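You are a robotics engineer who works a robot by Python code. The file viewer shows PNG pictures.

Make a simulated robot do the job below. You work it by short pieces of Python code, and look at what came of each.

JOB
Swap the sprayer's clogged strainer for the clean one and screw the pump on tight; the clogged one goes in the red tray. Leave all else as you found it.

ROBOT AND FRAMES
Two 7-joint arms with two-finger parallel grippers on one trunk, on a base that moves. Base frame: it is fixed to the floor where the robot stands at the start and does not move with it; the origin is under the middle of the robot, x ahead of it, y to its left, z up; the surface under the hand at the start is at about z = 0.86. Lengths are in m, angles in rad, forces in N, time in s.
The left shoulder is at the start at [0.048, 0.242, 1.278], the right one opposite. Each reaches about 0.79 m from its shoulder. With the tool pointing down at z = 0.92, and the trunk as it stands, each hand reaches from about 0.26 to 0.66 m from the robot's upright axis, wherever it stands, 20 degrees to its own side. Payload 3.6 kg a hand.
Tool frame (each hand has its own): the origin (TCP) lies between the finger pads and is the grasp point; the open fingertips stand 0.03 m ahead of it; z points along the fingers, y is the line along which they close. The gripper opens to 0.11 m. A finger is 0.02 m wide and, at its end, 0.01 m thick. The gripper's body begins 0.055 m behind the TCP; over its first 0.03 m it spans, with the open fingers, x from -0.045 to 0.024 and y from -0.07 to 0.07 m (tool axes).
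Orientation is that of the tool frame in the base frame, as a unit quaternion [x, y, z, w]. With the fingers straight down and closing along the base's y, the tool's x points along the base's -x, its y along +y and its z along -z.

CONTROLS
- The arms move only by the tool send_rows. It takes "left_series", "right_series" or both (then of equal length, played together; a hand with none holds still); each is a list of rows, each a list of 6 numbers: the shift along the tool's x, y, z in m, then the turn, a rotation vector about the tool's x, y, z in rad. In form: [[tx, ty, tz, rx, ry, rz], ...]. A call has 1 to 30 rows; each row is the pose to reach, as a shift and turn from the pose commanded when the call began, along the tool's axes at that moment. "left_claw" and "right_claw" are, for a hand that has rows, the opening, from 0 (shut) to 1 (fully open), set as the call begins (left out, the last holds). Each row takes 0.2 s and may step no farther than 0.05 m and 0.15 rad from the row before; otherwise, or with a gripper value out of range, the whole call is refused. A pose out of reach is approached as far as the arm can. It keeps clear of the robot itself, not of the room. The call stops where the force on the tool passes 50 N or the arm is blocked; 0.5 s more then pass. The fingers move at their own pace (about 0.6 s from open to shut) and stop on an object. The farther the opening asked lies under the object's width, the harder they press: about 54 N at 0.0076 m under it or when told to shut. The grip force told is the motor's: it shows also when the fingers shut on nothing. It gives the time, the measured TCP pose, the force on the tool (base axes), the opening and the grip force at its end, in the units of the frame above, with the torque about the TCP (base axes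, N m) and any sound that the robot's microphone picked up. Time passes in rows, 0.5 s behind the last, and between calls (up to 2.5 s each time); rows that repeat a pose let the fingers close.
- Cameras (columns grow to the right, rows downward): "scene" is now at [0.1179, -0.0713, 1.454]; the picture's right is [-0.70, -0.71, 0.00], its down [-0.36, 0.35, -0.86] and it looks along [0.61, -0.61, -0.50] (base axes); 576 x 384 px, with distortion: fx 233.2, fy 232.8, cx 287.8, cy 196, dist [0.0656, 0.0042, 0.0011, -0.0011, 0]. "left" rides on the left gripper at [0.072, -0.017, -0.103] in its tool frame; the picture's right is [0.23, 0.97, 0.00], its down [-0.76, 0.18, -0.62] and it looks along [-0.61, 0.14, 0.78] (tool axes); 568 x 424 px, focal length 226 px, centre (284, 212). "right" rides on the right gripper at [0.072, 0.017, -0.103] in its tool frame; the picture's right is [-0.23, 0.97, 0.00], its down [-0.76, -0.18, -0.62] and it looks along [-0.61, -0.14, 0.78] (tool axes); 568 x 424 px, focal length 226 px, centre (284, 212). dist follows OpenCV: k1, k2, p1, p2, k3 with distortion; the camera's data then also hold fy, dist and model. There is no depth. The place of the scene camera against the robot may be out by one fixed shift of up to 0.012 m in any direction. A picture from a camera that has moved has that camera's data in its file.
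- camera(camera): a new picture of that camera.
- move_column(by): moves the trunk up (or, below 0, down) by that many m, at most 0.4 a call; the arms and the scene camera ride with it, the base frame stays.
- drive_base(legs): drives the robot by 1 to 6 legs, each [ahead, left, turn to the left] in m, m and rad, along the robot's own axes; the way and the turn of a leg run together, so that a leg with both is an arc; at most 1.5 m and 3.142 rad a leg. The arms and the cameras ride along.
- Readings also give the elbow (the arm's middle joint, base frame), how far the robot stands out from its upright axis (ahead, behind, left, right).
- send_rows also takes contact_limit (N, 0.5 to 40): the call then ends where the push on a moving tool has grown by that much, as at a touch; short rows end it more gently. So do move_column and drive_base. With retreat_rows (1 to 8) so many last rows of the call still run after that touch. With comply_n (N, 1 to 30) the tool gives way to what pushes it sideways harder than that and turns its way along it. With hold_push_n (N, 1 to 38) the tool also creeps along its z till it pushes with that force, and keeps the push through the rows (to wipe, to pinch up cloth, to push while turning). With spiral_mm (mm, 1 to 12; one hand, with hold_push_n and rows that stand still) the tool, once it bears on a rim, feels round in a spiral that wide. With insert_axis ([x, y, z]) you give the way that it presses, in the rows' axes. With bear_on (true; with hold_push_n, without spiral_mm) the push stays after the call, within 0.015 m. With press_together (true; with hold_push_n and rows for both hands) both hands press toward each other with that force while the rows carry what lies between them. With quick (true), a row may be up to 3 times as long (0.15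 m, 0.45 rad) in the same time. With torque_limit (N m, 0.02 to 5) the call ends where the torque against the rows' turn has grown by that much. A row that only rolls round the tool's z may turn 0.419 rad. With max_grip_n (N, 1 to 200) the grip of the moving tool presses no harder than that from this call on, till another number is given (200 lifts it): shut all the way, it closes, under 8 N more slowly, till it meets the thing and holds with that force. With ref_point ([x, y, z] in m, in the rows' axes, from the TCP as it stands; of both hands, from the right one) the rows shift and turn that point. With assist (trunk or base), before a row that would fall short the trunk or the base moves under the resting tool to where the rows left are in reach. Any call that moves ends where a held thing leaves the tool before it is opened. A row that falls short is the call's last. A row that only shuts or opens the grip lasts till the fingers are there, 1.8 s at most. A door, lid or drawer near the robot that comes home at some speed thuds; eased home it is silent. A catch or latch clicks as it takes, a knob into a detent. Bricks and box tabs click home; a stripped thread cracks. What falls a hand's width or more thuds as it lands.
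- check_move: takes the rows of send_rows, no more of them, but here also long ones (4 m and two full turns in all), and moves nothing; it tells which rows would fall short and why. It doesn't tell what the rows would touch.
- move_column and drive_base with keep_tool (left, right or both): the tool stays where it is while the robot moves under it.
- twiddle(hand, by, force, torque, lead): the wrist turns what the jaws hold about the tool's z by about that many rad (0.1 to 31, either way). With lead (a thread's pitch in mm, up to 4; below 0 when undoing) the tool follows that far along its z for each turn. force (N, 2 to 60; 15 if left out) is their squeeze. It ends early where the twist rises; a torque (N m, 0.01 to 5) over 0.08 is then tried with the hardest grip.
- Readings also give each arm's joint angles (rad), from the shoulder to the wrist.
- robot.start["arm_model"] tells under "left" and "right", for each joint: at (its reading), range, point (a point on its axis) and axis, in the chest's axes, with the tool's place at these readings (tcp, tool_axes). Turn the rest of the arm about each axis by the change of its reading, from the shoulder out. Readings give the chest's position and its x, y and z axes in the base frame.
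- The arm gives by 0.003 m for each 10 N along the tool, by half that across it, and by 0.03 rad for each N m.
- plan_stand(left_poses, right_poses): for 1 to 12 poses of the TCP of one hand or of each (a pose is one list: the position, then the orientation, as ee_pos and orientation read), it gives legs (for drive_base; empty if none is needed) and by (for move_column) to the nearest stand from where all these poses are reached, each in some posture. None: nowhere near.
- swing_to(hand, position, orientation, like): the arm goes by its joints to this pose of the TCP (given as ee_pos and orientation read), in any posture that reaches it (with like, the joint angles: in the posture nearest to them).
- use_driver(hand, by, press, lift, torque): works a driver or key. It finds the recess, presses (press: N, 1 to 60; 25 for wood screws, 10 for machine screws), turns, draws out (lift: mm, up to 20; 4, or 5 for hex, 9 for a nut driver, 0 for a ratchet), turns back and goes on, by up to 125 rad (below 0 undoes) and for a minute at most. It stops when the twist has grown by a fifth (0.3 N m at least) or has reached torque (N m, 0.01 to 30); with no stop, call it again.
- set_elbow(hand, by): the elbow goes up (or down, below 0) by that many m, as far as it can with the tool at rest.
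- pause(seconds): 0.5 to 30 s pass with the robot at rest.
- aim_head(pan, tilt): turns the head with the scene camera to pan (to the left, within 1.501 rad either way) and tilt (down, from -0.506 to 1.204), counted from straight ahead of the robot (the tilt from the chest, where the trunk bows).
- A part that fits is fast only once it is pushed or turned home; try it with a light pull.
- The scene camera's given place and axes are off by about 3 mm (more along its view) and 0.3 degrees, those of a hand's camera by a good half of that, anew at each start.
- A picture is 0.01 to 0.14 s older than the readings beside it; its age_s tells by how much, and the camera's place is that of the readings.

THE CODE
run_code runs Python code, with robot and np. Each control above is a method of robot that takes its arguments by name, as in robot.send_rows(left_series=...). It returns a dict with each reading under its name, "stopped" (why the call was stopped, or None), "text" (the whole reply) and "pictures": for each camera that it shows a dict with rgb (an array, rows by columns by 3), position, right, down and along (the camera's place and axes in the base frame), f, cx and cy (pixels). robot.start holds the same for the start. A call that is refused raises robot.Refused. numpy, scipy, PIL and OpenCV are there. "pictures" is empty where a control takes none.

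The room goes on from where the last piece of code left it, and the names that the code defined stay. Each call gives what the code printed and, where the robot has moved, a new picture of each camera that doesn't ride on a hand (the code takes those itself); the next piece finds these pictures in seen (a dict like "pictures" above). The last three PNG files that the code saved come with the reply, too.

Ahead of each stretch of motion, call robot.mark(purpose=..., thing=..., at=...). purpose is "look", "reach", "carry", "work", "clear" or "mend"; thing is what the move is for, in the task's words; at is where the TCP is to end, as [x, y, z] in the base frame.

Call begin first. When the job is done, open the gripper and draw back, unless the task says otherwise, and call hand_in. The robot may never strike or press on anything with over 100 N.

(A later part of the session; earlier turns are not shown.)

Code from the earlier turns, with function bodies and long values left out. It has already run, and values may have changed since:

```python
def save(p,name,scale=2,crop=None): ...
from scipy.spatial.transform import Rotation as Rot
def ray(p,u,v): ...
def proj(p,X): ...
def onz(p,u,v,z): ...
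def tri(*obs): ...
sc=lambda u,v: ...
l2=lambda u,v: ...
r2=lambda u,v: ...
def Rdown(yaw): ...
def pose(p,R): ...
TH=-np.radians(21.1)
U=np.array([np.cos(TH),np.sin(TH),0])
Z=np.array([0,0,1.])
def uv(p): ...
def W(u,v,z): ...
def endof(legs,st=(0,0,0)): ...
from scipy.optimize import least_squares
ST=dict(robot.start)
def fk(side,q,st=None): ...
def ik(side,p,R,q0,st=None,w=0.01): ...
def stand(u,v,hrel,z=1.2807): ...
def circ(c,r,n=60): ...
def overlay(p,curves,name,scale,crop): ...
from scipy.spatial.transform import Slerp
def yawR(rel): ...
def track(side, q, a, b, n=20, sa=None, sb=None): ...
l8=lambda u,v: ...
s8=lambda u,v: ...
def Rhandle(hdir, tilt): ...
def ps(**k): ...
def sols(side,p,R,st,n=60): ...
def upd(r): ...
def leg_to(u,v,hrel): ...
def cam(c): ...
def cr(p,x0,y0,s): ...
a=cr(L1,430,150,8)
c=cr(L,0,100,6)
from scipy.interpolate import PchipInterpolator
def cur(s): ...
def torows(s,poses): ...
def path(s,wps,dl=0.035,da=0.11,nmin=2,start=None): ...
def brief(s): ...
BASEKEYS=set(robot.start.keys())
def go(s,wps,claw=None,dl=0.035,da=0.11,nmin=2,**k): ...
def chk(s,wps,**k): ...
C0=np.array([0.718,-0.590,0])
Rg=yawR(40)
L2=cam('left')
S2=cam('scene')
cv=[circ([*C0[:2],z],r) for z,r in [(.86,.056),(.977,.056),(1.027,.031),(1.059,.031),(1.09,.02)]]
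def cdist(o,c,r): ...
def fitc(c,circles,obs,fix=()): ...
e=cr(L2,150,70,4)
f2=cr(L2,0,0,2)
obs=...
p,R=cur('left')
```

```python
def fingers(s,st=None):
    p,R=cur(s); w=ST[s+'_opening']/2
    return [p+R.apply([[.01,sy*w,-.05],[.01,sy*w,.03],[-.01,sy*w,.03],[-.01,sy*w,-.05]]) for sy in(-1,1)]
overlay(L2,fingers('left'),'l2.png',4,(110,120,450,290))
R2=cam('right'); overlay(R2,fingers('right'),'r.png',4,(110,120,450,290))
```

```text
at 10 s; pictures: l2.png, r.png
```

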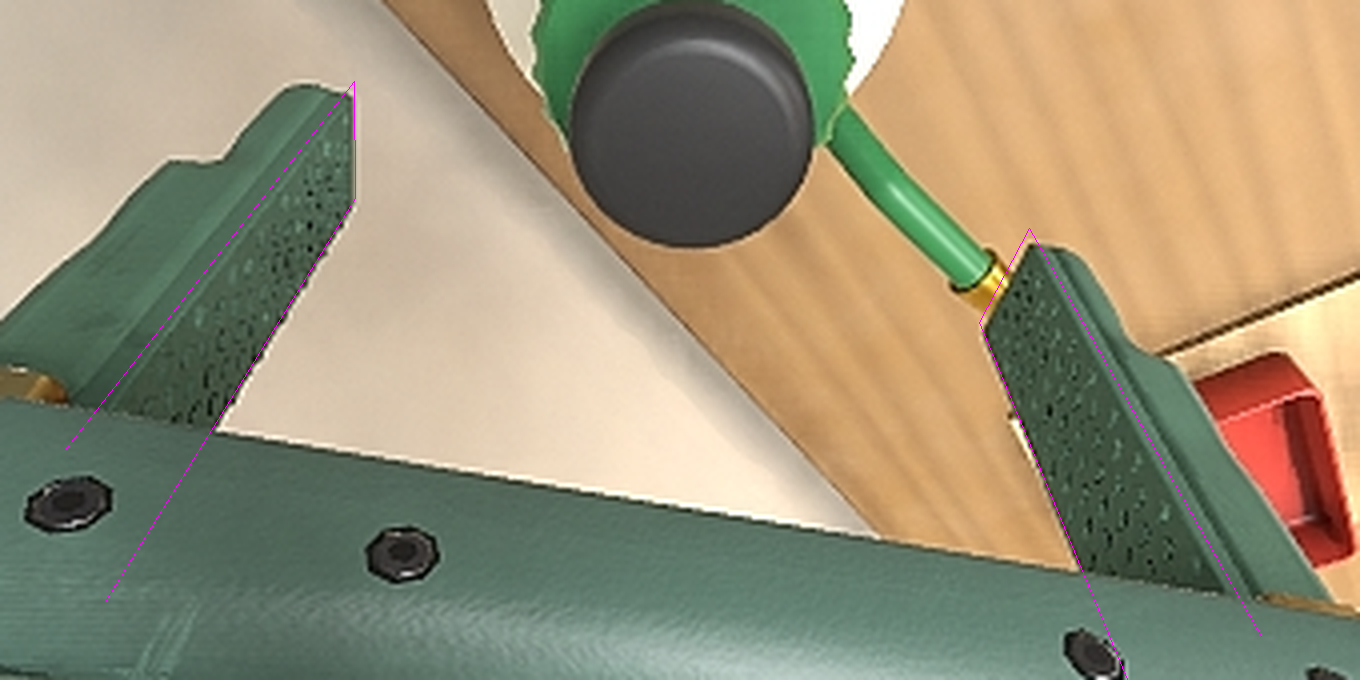

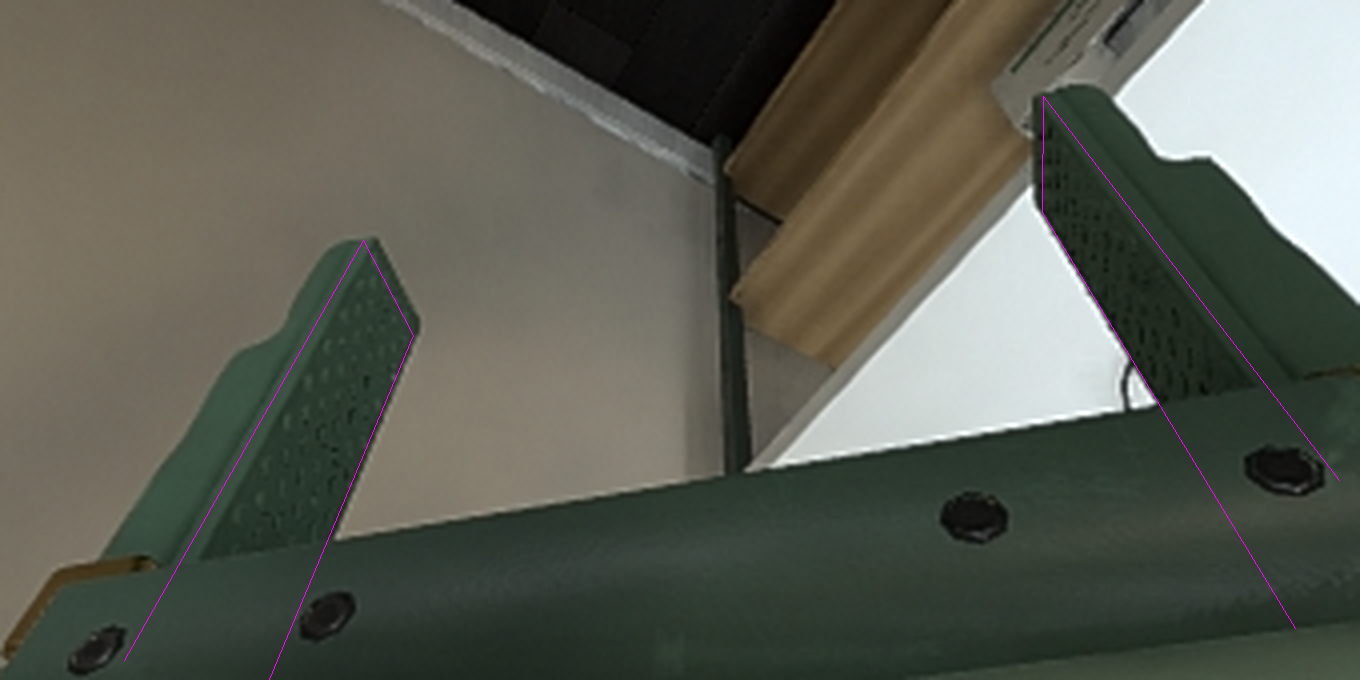

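```python
C0=np.array([0.7074,-0.592,0])
robot.mark(purpose='reach',thing='sprayer',at=[0.7074,-0.592,1.063])
go('left',[(C0+1.105*Z,Rg),(C0+1.063*Z,Rg)],claw=0.8,dl=.02)
L3=cam('left')
cv=[circ([*C0[:2],z],r) for z,r in [(.985,.0588),(1.034,.031),(1.067,.030),(1.10,.02)]]
overlay(L3,cv+fingers('left'),'l2.png',4,(130,70,440,320))
```

```text
left t 11.9 stop None | p [ 0.7073 -0.5917  1.0633] uv [ 0.8729 -0.2974  1.0633] z [ 0.002   0.0003 -1.    ] F [-0.5, 0.1, -0.4] T [0.02, 0.0, 0.0] open 0.0879 0.2 
   q [1.777, 0.859, -2.026, 0.737, -1.754, 1.676, -2.32] elbow [ 0.6241 -0.1502  1.2979] chest [0.0091, -0.3271, 1.2795]
{"left joints allow a turn about the tool's z of": [0.698, -5.411]}
at 12 s; pictures: scene, l2.png
```

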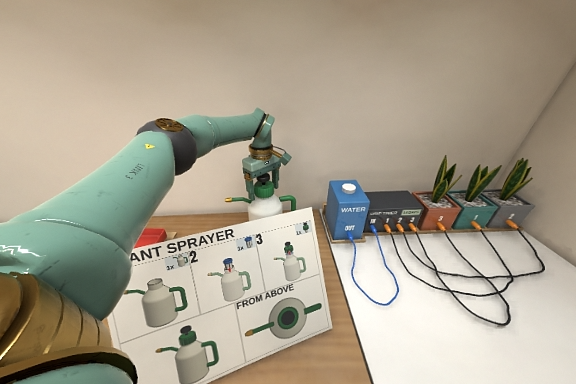

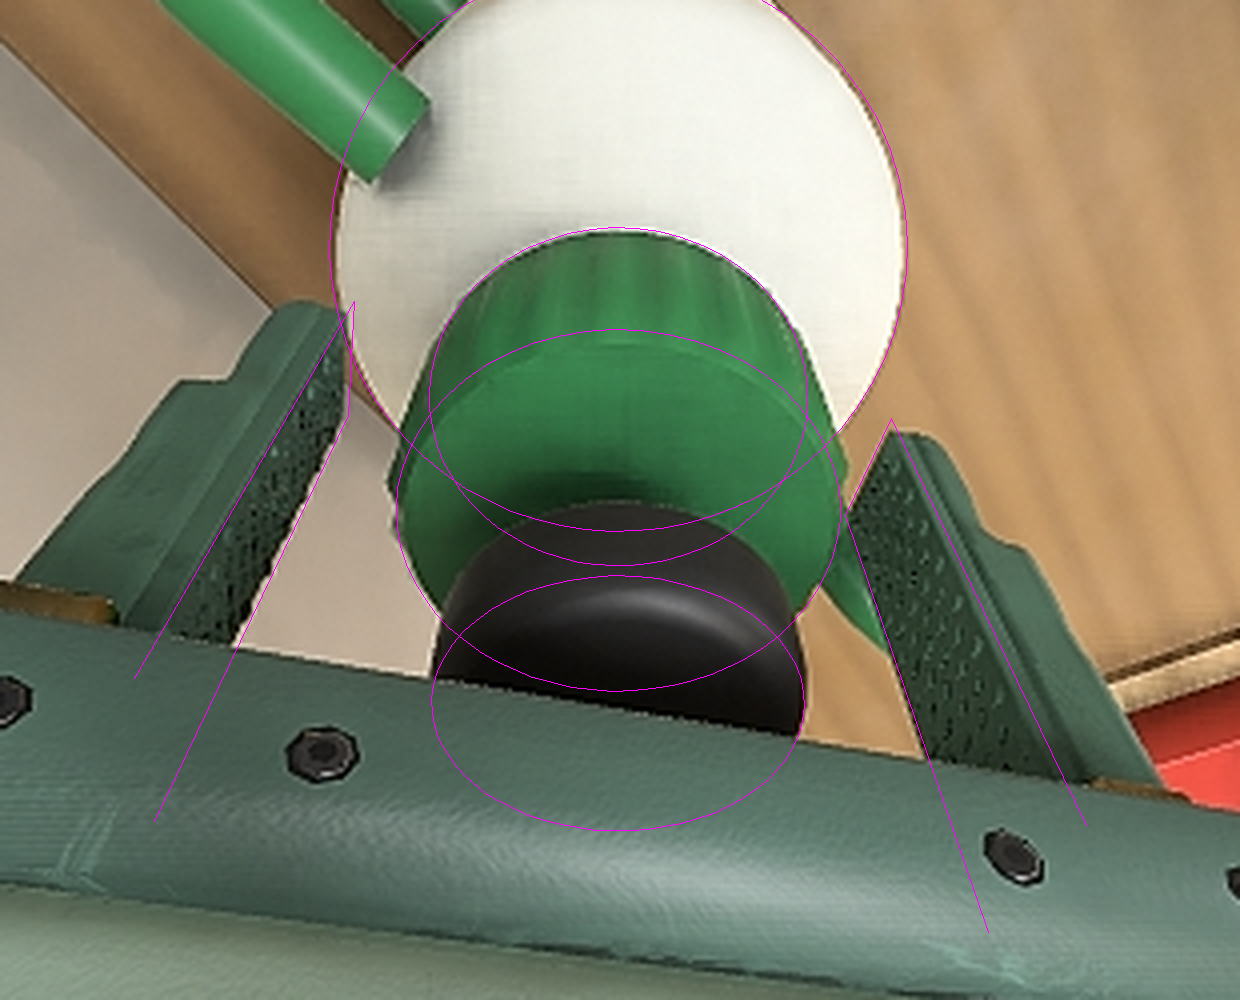

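```python
def grip(s,claw,n=1,**k):
    r=upd(robot.send_rows(**{s+'_series':[[0]*6]*n,s+'_claw':claw},**k)); brief(s); print({k:v for k,v in r.items() if k not in BASEKEYS}); return r
HOME=cur('left'); HOMESTAND=list(ST['robot x, y, heading'])
grip('left',0.0)
def RF(x,y,z):
    X,Y,h=ST['robot x, y, heading']; return np.array([X,Y,0])+Rot.from_euler('z',h).apply([x,y,z])
robot.mark(purpose='carry',thing='sprayer',at=[float(x) for x in W(.53,.34,1.063)])
go('left',[(C0+1.12*Z,Rg)],dl=.02)
L4=cam('left'); save(L4,'l.png')
wps=[(W(.865,-.297,1.2),Rg),(W(.83,-.30,1.29),Rg),(W(.765,-.32,1.37),yawR(32)),(W(.6,-.43,1.385),yawR(-10)),(RF(.42,-.03,1.38),yawR(-50))]
chk('left',wps)
```

```text
left t 12.8 stop None | p [ 0.7078 -0.592   1.0631] uv [ 0.8735 -0.2975  1.0631] z [ 0.  0. -1.] F [-0.4, 0.8, 0.7] T [0.05, 0.0, 0.0] open 0.0628 54.1 
   q [1.775, 0.853, -2.026, 0.726, -1.752, 1.677, -2.327] elbow [ 0.6262 -0.1559  1.2968] chest [0.009, -0.327, 1.2795]
{'left_mean force': [-0.33, 0.83, 0.64], 'right_mean force': [-0.05, 0.21, -0.05], "left joints allow a turn about the tool's z of": [0.698, -5.411]}
left t 14.5 stop stopped in row 4 (left hand): the held thing left the tool; the commanded pose is now the measured one | p [ 0.7072 -0.5908  1.1193] uv [ 0.8725 -0.2966  1.1193] z [ 0.0023 -0.0016 -1.    ] F [1.0, -0.5, -2.1] T [0.01, -0.05, 0.03] open 0.04 53.6 
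   q [1.909, 0.862, -2.066, 0.757, -1.805, 1.803, -2.368] elbow [ 0.6229 -0.1495  1.325 ] chest [0.0096, -0.3273, 1.2795]
{"left joints allow a turn about the tool's z of": [0.524, -5.411], 'stopped in row 4 (left hand)': 'the held thing left the tool; the commanded pose is now the measured one'}
24 every row is in reach
at 14 s; pictures: scene, l.png
```

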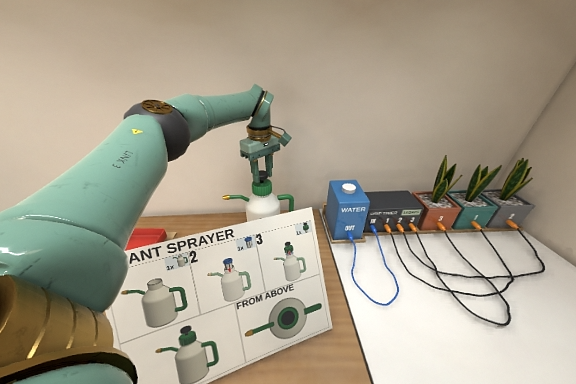

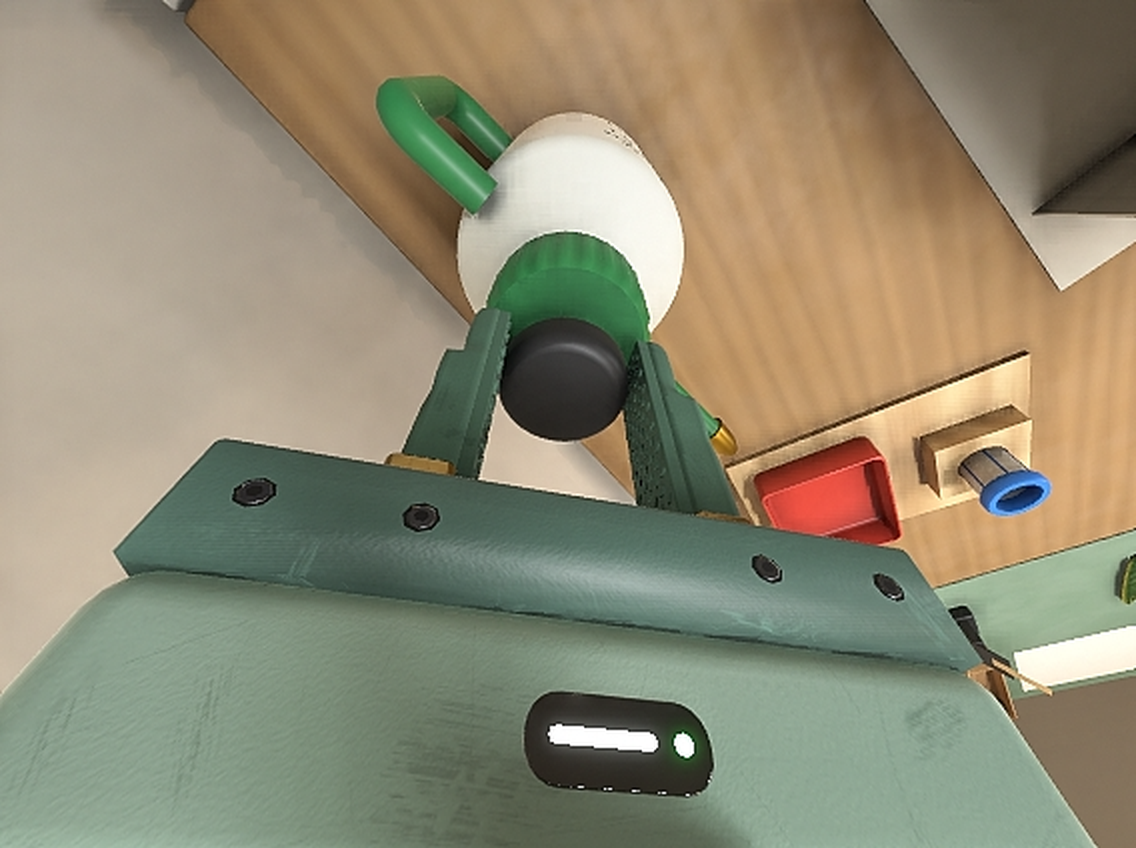

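```python
cv=[circ([*C0[:2],z],r) for z,r in [(.8657,.0588),(.985,.0588),(1.034,.031),(1.067,.030),(1.10,.02)]]
overlay(L4,cv+fingers('left'),'l2.png',4,(150,20,420,260))
S4=cam('scene')
a_=np.hstack([S2['rgb'][130:230,215:320],S4['rgb'][130:230,215:320]]); save(a_,'s.png',6)
print(ST['text'])
```

```text
t: 14.5
left_ee_pos: [0.7072, -0.5908, 1.1193]
left_orientation: [-0.165, 0.986, -0.001, 0.001]
left_contact_force: [1.0, -0.5, -2.1]
left_ft_torque: [0.01, -0.05, 0.03]
left_opening: 0.04
left_grip_force: 53.6
left_joint angles: [1.909, 0.862, -2.066, 0.757, -1.805, 1.803, -2.368]
left_elbow: [0.5273, -0.3637, 1.325]
right_ee_pos: [-0.1924, -0.7359, 1.2729]
right_orientation: [0.548, 0.836, 0.0, -0.001]
right_contact_force: [-0.4, 0.5, 0.1]
right_ft_torque: [0.03, 0.04, 0.01]
right_opening: 0.1101
right_grip_force: 0.0
right_joint angles: [0.164, 2.396, 0.105, 2.108, 2.861, -1.583, 0.906]
right_elbow: [-0.3962, -0.5324, 1.5105]
left joints allow a turn about the tool's z of: [0.524, -5.411]
trunk travel left (down, up): [-0.393, 0.37]
robot x, y, heading: [-0.005, -0.3016, -1.163]
stands out: [0.605, 0.31, 0.595, 0.527]
chest position: [0.0096, -0.3273, 1.2795]
chest axes: [[0.3952, -0.9153, -0.0776], [0.9181, 0.3964, -0.0004], [0.0311, -0.0711, 0.997]]
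head pan, tilt: [0.721, 0.599]
stopped in row 4 (left hand): the held thing left the tool; the commanded pose is now the measured one
at 14 s; pictures: l2.png, s.png
```

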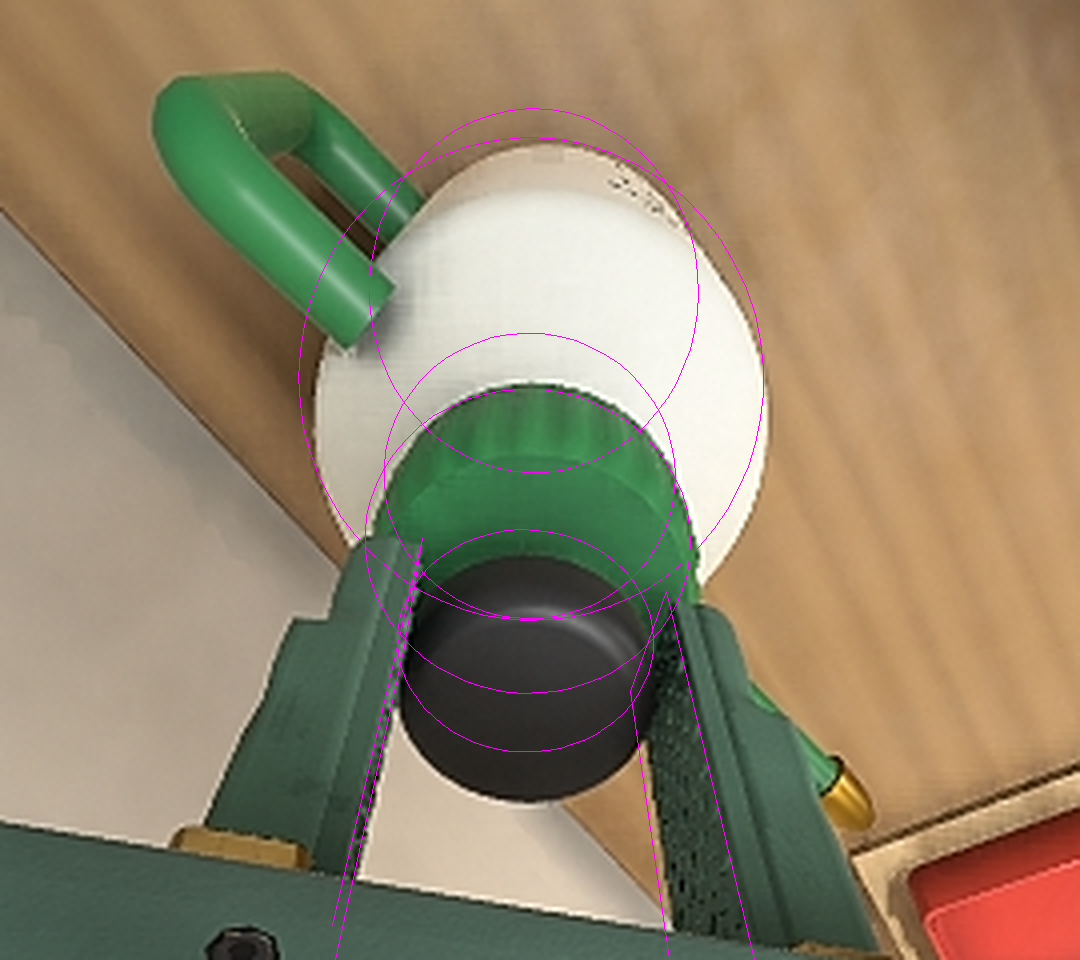

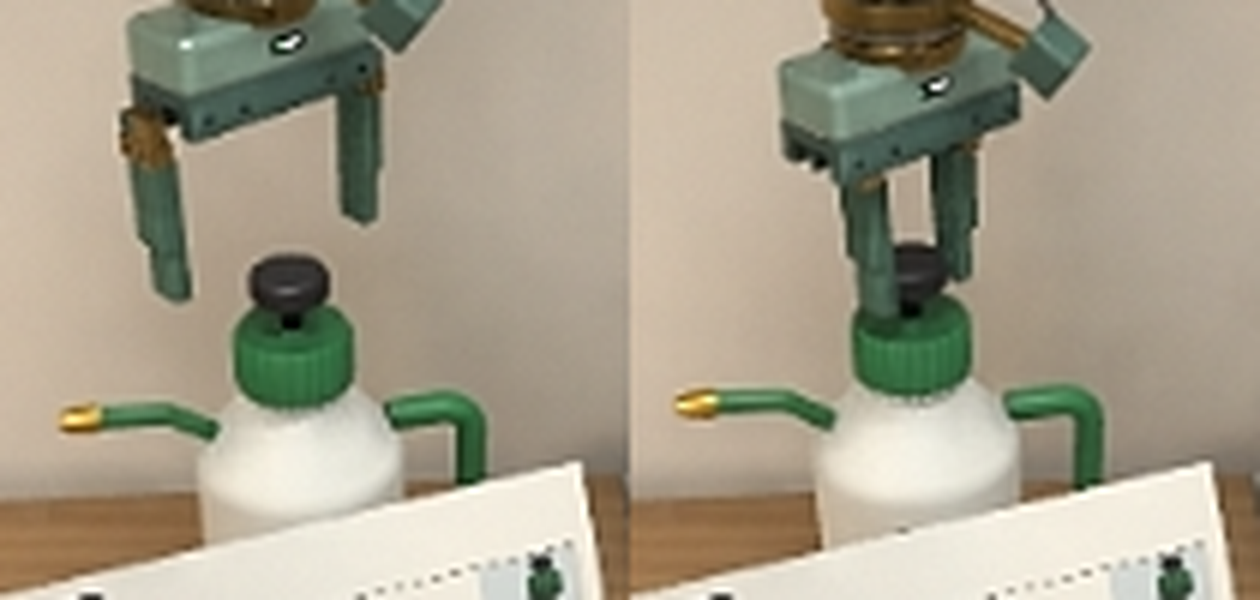

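```python
r=upd(robot.pause(seconds=0.6)); print({k:v for k,v in r.items() if k not in BASEKEYS}); brief('left')
L5=cam('left'); S5=cam('scene')
g=cr(L4,150,20,4)
obs={'capb':[g(430,425),g(480,392),g(535,383),g(600,397),g(655,440)],
'capt':[g(440,483),g(535,456),g(620,478)],
'knob':[g(400,690),g(440,770),g(525,803),g(600,783),g(645,738)],
'sh':[g(315,415),g(330,510),g(540,190),g(640,212),g(735,300),g(768,420),g(735,535)],
'bot':[g(470,163),g(545,144),g(620,162)]}
def fitpose(obs,model,c,tilt=True):
    def f(x):
        R=Rot.from_rotvec([x[3],x[4],0]); out=[]
        for n in obs:
            z,r=model[n]; pts=R.apply(circ([0,0,z-.862],r,181))+[x[0],x[1],.862+x[2]]
            for o in obs[n]:
                q=proj(o[0],pts); xx=np.array(o[1:]); a_=q[:-1]; d=q[1:]-a_
                t=np.clip(((xx-a_)*d).sum(1)/(d*d).sum(1),0,1); e=xx-(a_+t[:,None]*d); i=np.argmin((e*e).sum(1))
                out.append(np.linalg.norm(e[i])*np.sign(d[i,0]*e[i,1]-d[i,1]*e[i,0]))
        return np.r_[out,x[3:]*(1 if tilt else 1e4)]
    r=least_squares(f,np.r_[c[:2],0,0,0],x_scale=.001); print(r.x,np.sqrt(np.mean(r.fun**2))); return r.x
h3=cr(L3,130,70,4)
obs3={'capb':[h3(480,290),h3(540,246),h3(620,230),h3(700,246),h3(770,300)],'capt':[h3(450,405),h3(520,360),h3(620,341),h3(720,362),h3(790,410)],'sh':[h3(335,250),h3(360,365),h3(430,35),h3(800,25),h3(902,250),h3(870,375)]}
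obs2={'capb':[e(450,90),e(535,62),e(620,92),e(662,150)],'capt':[e(440,137),e(530,106),e(620,135)],'knob':[e(412,340),e(450,418),e(530,447),e(610,418),e(652,345)],'sh':[f2(458,200),f2(570,77),f2(640,108),f2(678,200),f2(660,265)]}
model={'capb':(1.0337,.0307),'capt':(1.067,.0285),'knob':(1.1001,.0199),'sh':(.985,.058),'bot':(.8657,.058)}
for o in(obs2,obs3,obs): fitpose(o,model,C0); fitpose(o,model,C0,False)
save(np.hstack([L4['rgb'][20:260,150:420],L5['rgb'][20:260,150:420]]),'l.png',2.5)
```

```text
{'left_mean force': [0.11, 0.11, -3.01], 'right_mean force': [-0.04, 0.1, 0.23]}
left t 15.1 stop None | p [ 0.7071 -0.5908  1.1194] uv [ 0.8724 -0.2966  1.1194] z [ 0.0023 -0.0016 -1.    ] F [0.0, -0.3, -3.4] T [0.04, 0.01, -0.02] open 0.04 53.9 
   q [1.909, 0.862, -2.066, 0.757, -1.805, 1.803, -2.368] elbow [ 0.6229 -0.1495  1.325 ] chest [0.0095, -0.3274, 1.2795]
[ 0.705  -0.5925  0.0004 -0.0008  0.0095] 0.5036208823294631
[ 0.7066 -0.5925  0.0014  0.      0.    ] 0.5714566952116413
[ 0.7069 -0.5922 -0.0005 -0.0016  0.0024] 0.5164497785092238
[ 0.7073 -0.5919 -0.0002 -0.      0.    ] 0.5251020462170272
[ 0.712  -0.5841  0.0041  0.0144  0.0075] 0.3393813601358757
[ 0.7133 -0.5867  0.004   0.      0.    ] 0.7788411354906816
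at 15 s; pictures: scene, l.png
```

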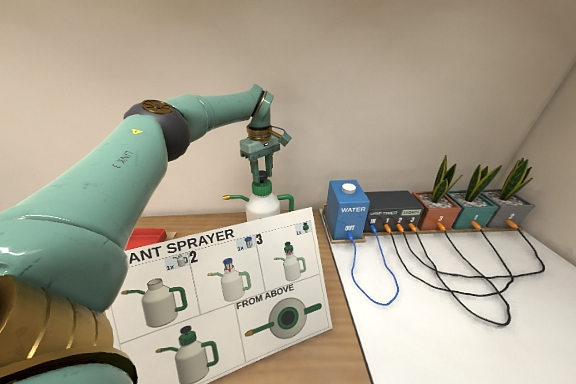

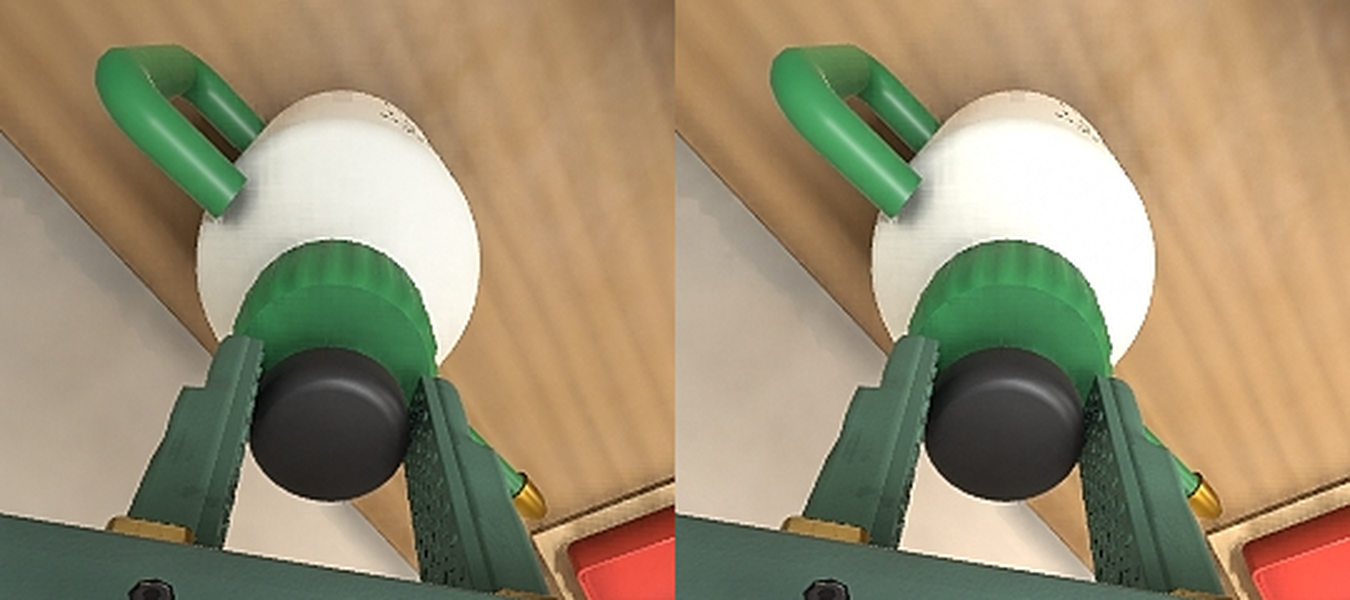

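```python
robot.mark(purpose='mend',thing='sprayer',at=[0.7125,-0.585,1.061])
p,R=cur('left')
go('left',[(p-.007*Z,R)],dl=.003,contact_limit=3)
grip('left',0.82)
L6=cam('left'); C1=np.array([.712,-.5845,0])
def cvs(c,dz=0): return [circ([c[0],c[1],z+dz],r) for z,r in model.values()]
overlay(L6,cvs(C1),'l2.png',4,(150,20,420,260))
```

```text
left t 16.6 stop stopped in row 4 (left hand): the force on the tool changed by as much as was asked; the commanded pose now lies on the row's line, as far along as the tool got | p [ 0.705  -0.5909  1.1156] uv [ 0.8705 -0.2975  1.1156] z [ 0.0023 -0.0016 -1.    ] F [0.0, 0.9, 0.7] T [0.04, -0.01, 0.03] open 0.04 53.7 
   q [1.901, 0.864, -2.063, 0.757, -1.801, 1.792, -2.363] elbow [ 0.6206 -0.1483  1.3206] chest [0.0089, -0.327, 1.2795]
{"left joints allow a turn about the tool's z of": [0.524, -5.411], 'stopped in row 4 (left hand)': "the force on the tool changed by as much as was asked; the commanded pose now lies on the row's line, as far along as the tool got"}
left t 17.4 stop None | p [ 0.7073 -0.591   1.1161] uv [ 0.8726 -0.2967  1.1161] z [ 0.0023 -0.0016 -1.    ] F [0.2, 0.8, 0.4] T [-0.03, -0.02, 0.01] open 0.0903 0.0 
   q [1.899, 0.862, -2.063, 0.754, -1.801, 1.792, -2.365] elbow [ 0.6233 -0.1451  1.3194] chest [0.0091, -0.3272, 1.2795]
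{'left_mean force': [-0.08, 0.21, 0.3], 'right_mean force': [0.1, 0.02, -0.05], "left joints allow a turn about the tool's z of": [0.524, -5.411]}
at 17 s; pictures: scene, l2.png
```

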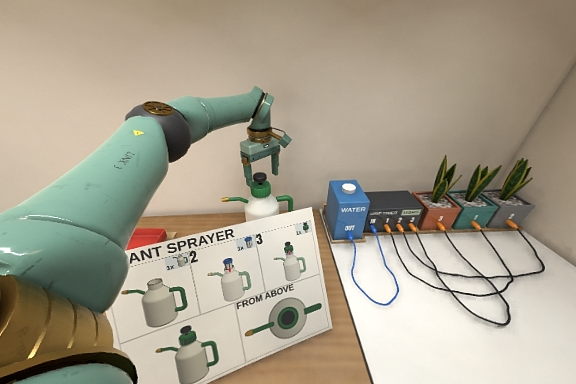

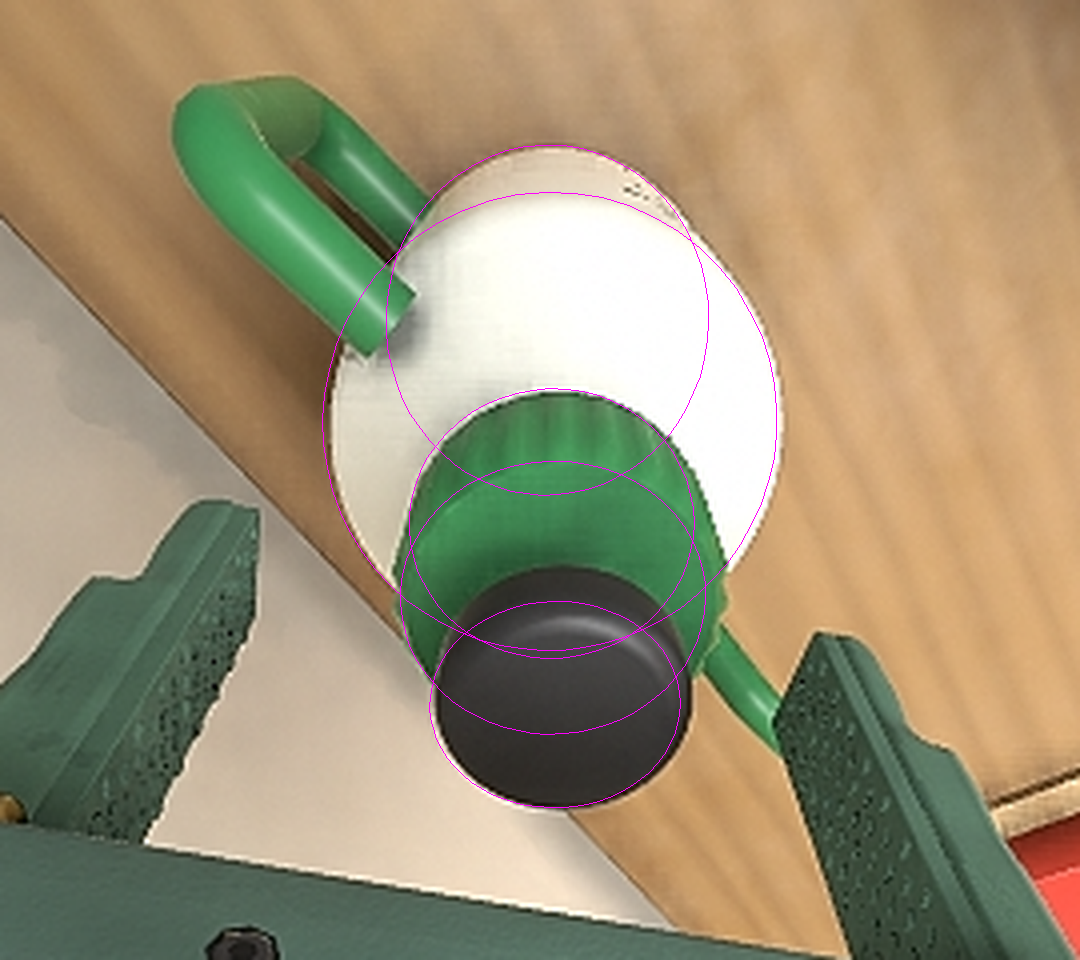

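```python
C1=np.array([.7117,-.5834,0])
robot.mark(purpose='mend',thing='sprayer',at=[0.7117,-0.5834,1.059])
go('left',[(C1+1.098*Z,Rg),(C1+1.059*Z,Rg)],claw=0.75,dl=.02)
La=cam('left')
grip('left',0.0,n=2)
Lb=cam('left'); G1=cur('left')
if ST['left_opening']>.058:
    robot.mark(purpose='carry',thing='sprayer',at=[float(x) for x in W(.53,.34,1.059)])
    go('left',[(C1+1.08*Z,Rg)],dl=.008)
Lc=cam('left')
save(np.hstack([x['rgb'][50:290,170:400] for x in(La,Lb,Lc)]),'l.png',2.2)
```

```text
left t 18.8 stop None | p [ 0.7106 -0.5828  1.0609] uv [ 0.8728 -0.2879  1.0609] z [ 0.0023 -0.0016 -1.    ] F [0.9, 0.3, -0.8] T [-0.02, 0.02, 0.0] open 0.0822 0.0 
   q [1.777, 0.892, -2.021, 0.773, -1.765, 1.662, -2.311] elbow [ 0.6286 -0.1424  1.2932] chest [0.0091, -0.3272, 1.2795]
{"left joints allow a turn about the tool's z of": [0.698, -5.411]}
left t 19.6 stop None | p [ 0.7108 -0.5831  1.0614] uv [ 0.8731 -0.2881  1.0614] z [ 0.002   0.0003 -1.    ] F [-0.6, 1.0, 1.2] T [-0.03, -0.02, -0.01] open 0.0626 53.6 
   q [1.777, 0.888, -2.021, 0.766, -1.763, 1.665, -2.314] elbow [ 0.625  -0.1426  1.2938] chest [0.0091, -0.3271, 1.2795]
{'left_mean force': [0.58, -0.23, 0.8], 'right_mean force': [-0.07, -0.2, -0.19], "left joints allow a turn about the tool's z of": [0.698, -5.411]}
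left t 20.9 stop None | p [ 0.7127 -0.5833  1.0774] uv [ 0.8749 -0.2876  1.0774] z [-0.0036 -0.0026 -1.    ] F [0.3, 0.7, -2.4] T [0.09, -0.05, -0.04] open 0.0626 54.0 
   q [1.812, 0.883, -2.03, 0.752, -1.772, 1.707, -2.351] elbow [ 0.6246 -0.144   1.3029] chest [0.0091, -0.3268, 1.2789]
{"left joints allow a turn about the tool's z of": [0.524, -5.411]}
at 21 s; pictures: scene, l.png
```

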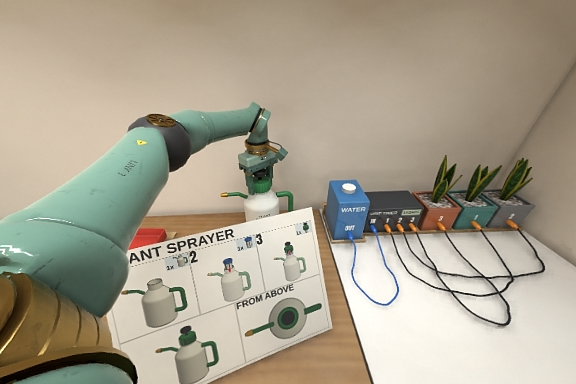

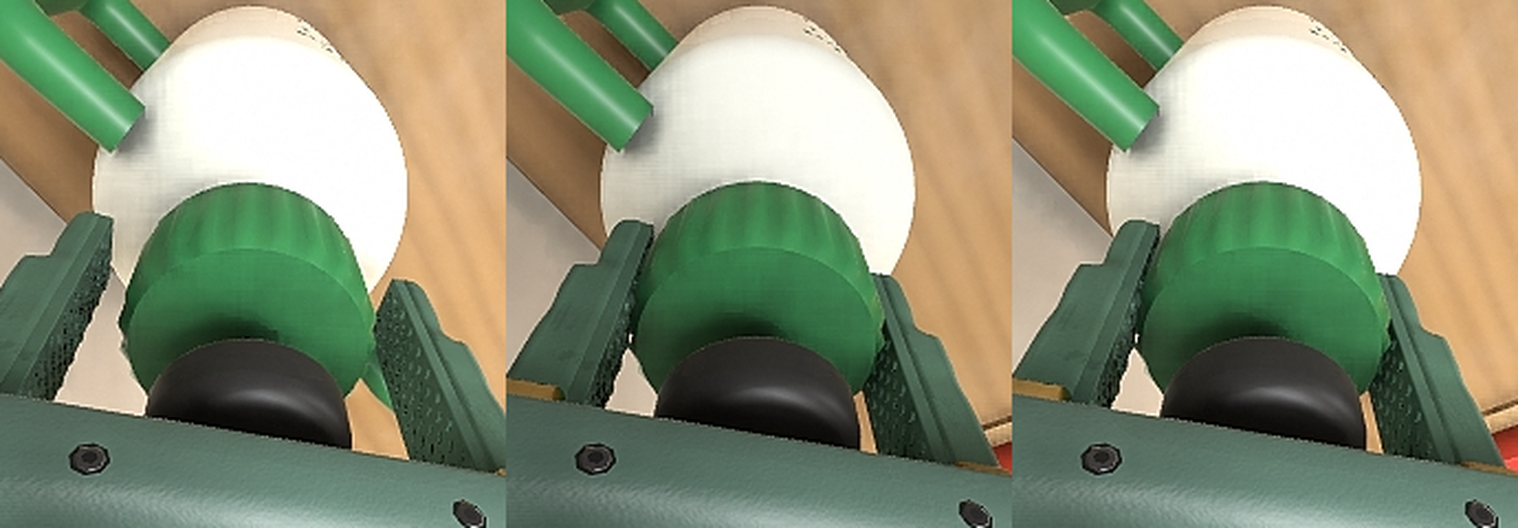

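```python
robot.mark(purpose='carry',thing='sprayer',at=[float(x) for x in W(.53,.34,1.061)])
go('left',[(W(.86,-.288,1.172),Rg)],dl=.02)
Ld=cam('left'); LIFT=cur('left')
if ST['stopped'] is None and ST['left_opening']>.058:
    r=upd(robot.drive_base(legs=[[0,0,float(TH+np.radians(8)-ST['robot x, y, heading'][2])]])); brief('left'); print(ST['robot x, y, heading'],ST['stands out'])
Le=cam('left'); Re=cam('right'); save(Le,'l.png'); save(Re,'r.png')
```

```text
left t 22.6 stop None | p [ 0.6971 -0.5798  1.1719] uv [ 0.8591 -0.29    1.1719] z [ 0.002   0.0003 -1.    ] F [0.7, -0.1, -3.2] T [0.04, 0.0, 0.01] open 0.0626 54.0 
   q [2.054, 0.899, -2.105, 0.845, -1.873, 1.93, -2.395] elbow [ 0.6175 -0.1317  1.3485] chest [0.0088, -0.3267, 1.2789]
{"left joints allow a turn about the tool's z of": [0.524, -5.585]}
left t 30.2 stop None | p [0.6434 0.0861 1.171 ] uv [0.5693 0.3119 1.171 ] z [ 0.  0. -1.] F [-1.5, 0.0, -2.8] T [0.02, 0.01, -0.02] open 0.0626 53.8 
   q [2.054, 0.899, -2.105, 0.845, -1.873, 1.929, -2.395] elbow [0.296  0.2171 1.3513] chest [0.0257, -0.307, 1.2786]
[-0.004, -0.3021, -0.247] [0.592, 0.303, 0.591, 0.527]
at 30 s; pictures: scene, l.png, r.png
```

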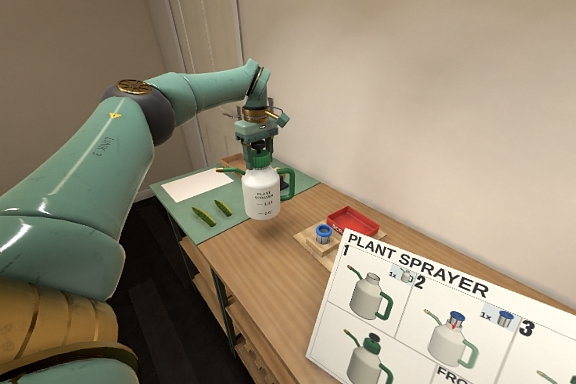

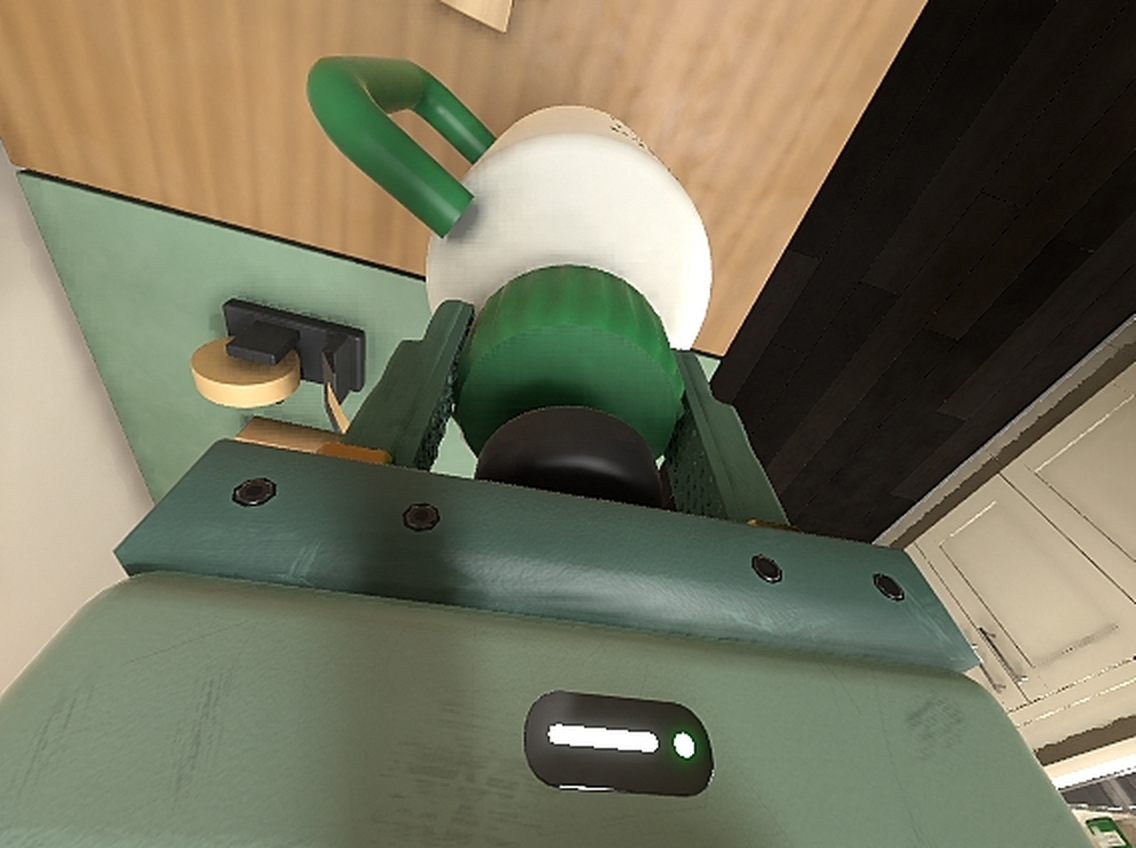

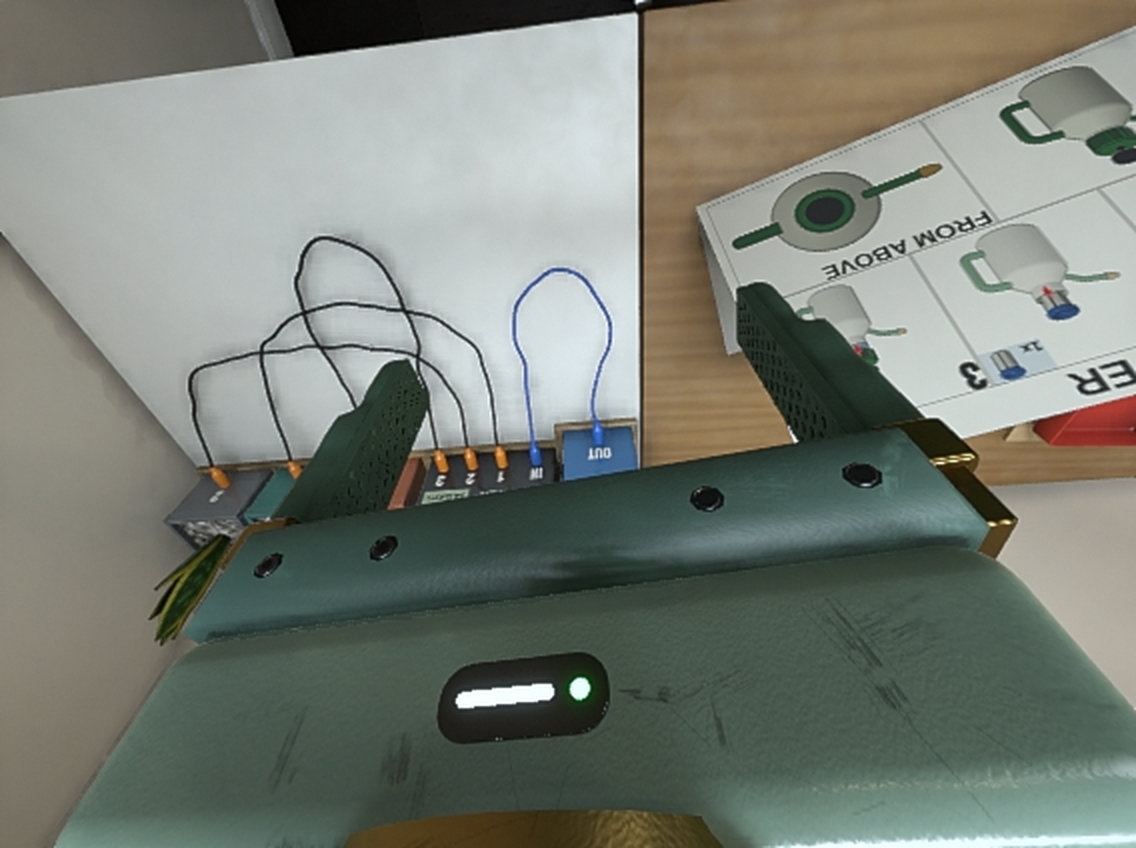

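```python
Se=seen['scene']; TURNED=list(ST['robot x, y, heading']); HOVER=cur('left')
X,e_=tri(sc(102,479),l2(350,298),(Se,344.5,228.5)); print('card TL',uv(X),e_)
lg=leg_to(0.112,0.40,7); print(lg)
robot.mark(purpose='carry',thing='sprayer',at=[float(x) for x in W(.53,.34,1.061)])
r=upd(robot.drive_base(legs=[lg],keep_tool='left')); brief('left'); brief('right'); print(uv(np.array(ST['robot x, y, heading'][:2])),np.degrees(ST['robot x, y, heading'][2]-TH),ST['stands out'])
r=upd(robot.aim_head(pan=-0.4,tilt=0.8))
Lf=cam('left'); Rf=cam('right'); Sf=cam('scene'); save(Lf,'l.png'); save(Rf,'r.png')
```

```text
card TL [ 0.5462 -0.0107  1.1232] [0.0038, 0.007, 0.0047]
[0.08988858502902118, 0.6773828185362882, 0.0009085754687995218]
left t 44.1 stop None | p [0.6428 0.0797 1.172 ] uv [0.571  0.3058 1.172 ] z [ 0.  0. -1.] F [-0.5, 0.3, -3.5] T [0.04, 0.03, 0.0] open 0.0626 53.8 
   q [1.946, -0.311, -1.716, 0.958, -1.801, 1.874, -1.004] elbow [0.4179 0.5518 1.3598] chest [0.2744, 0.3204, 1.2792]
right t 44.1 stop None | p [ 0.476  -0.0883  1.2724] uv [0.4759 0.089  1.2724] z [-0.002   0.0002 -1.    ] F [0.2, 0.6, 0.1] T [0.01, 0.0, 0.02] open 0.1101 0.1 
   q [0.164, 2.396, 0.105, 2.108, 2.861, -1.583, 0.906] elbow [ 0.2236 -0.0461  1.5127] chest [0.2744, 0.3204, 1.2792]
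[0.1132 0.3929] 7.177125578320997 [0.502, 0.283, 0.309, 0.527]
at 46 s; pictures: scene, l.png, r.png
```

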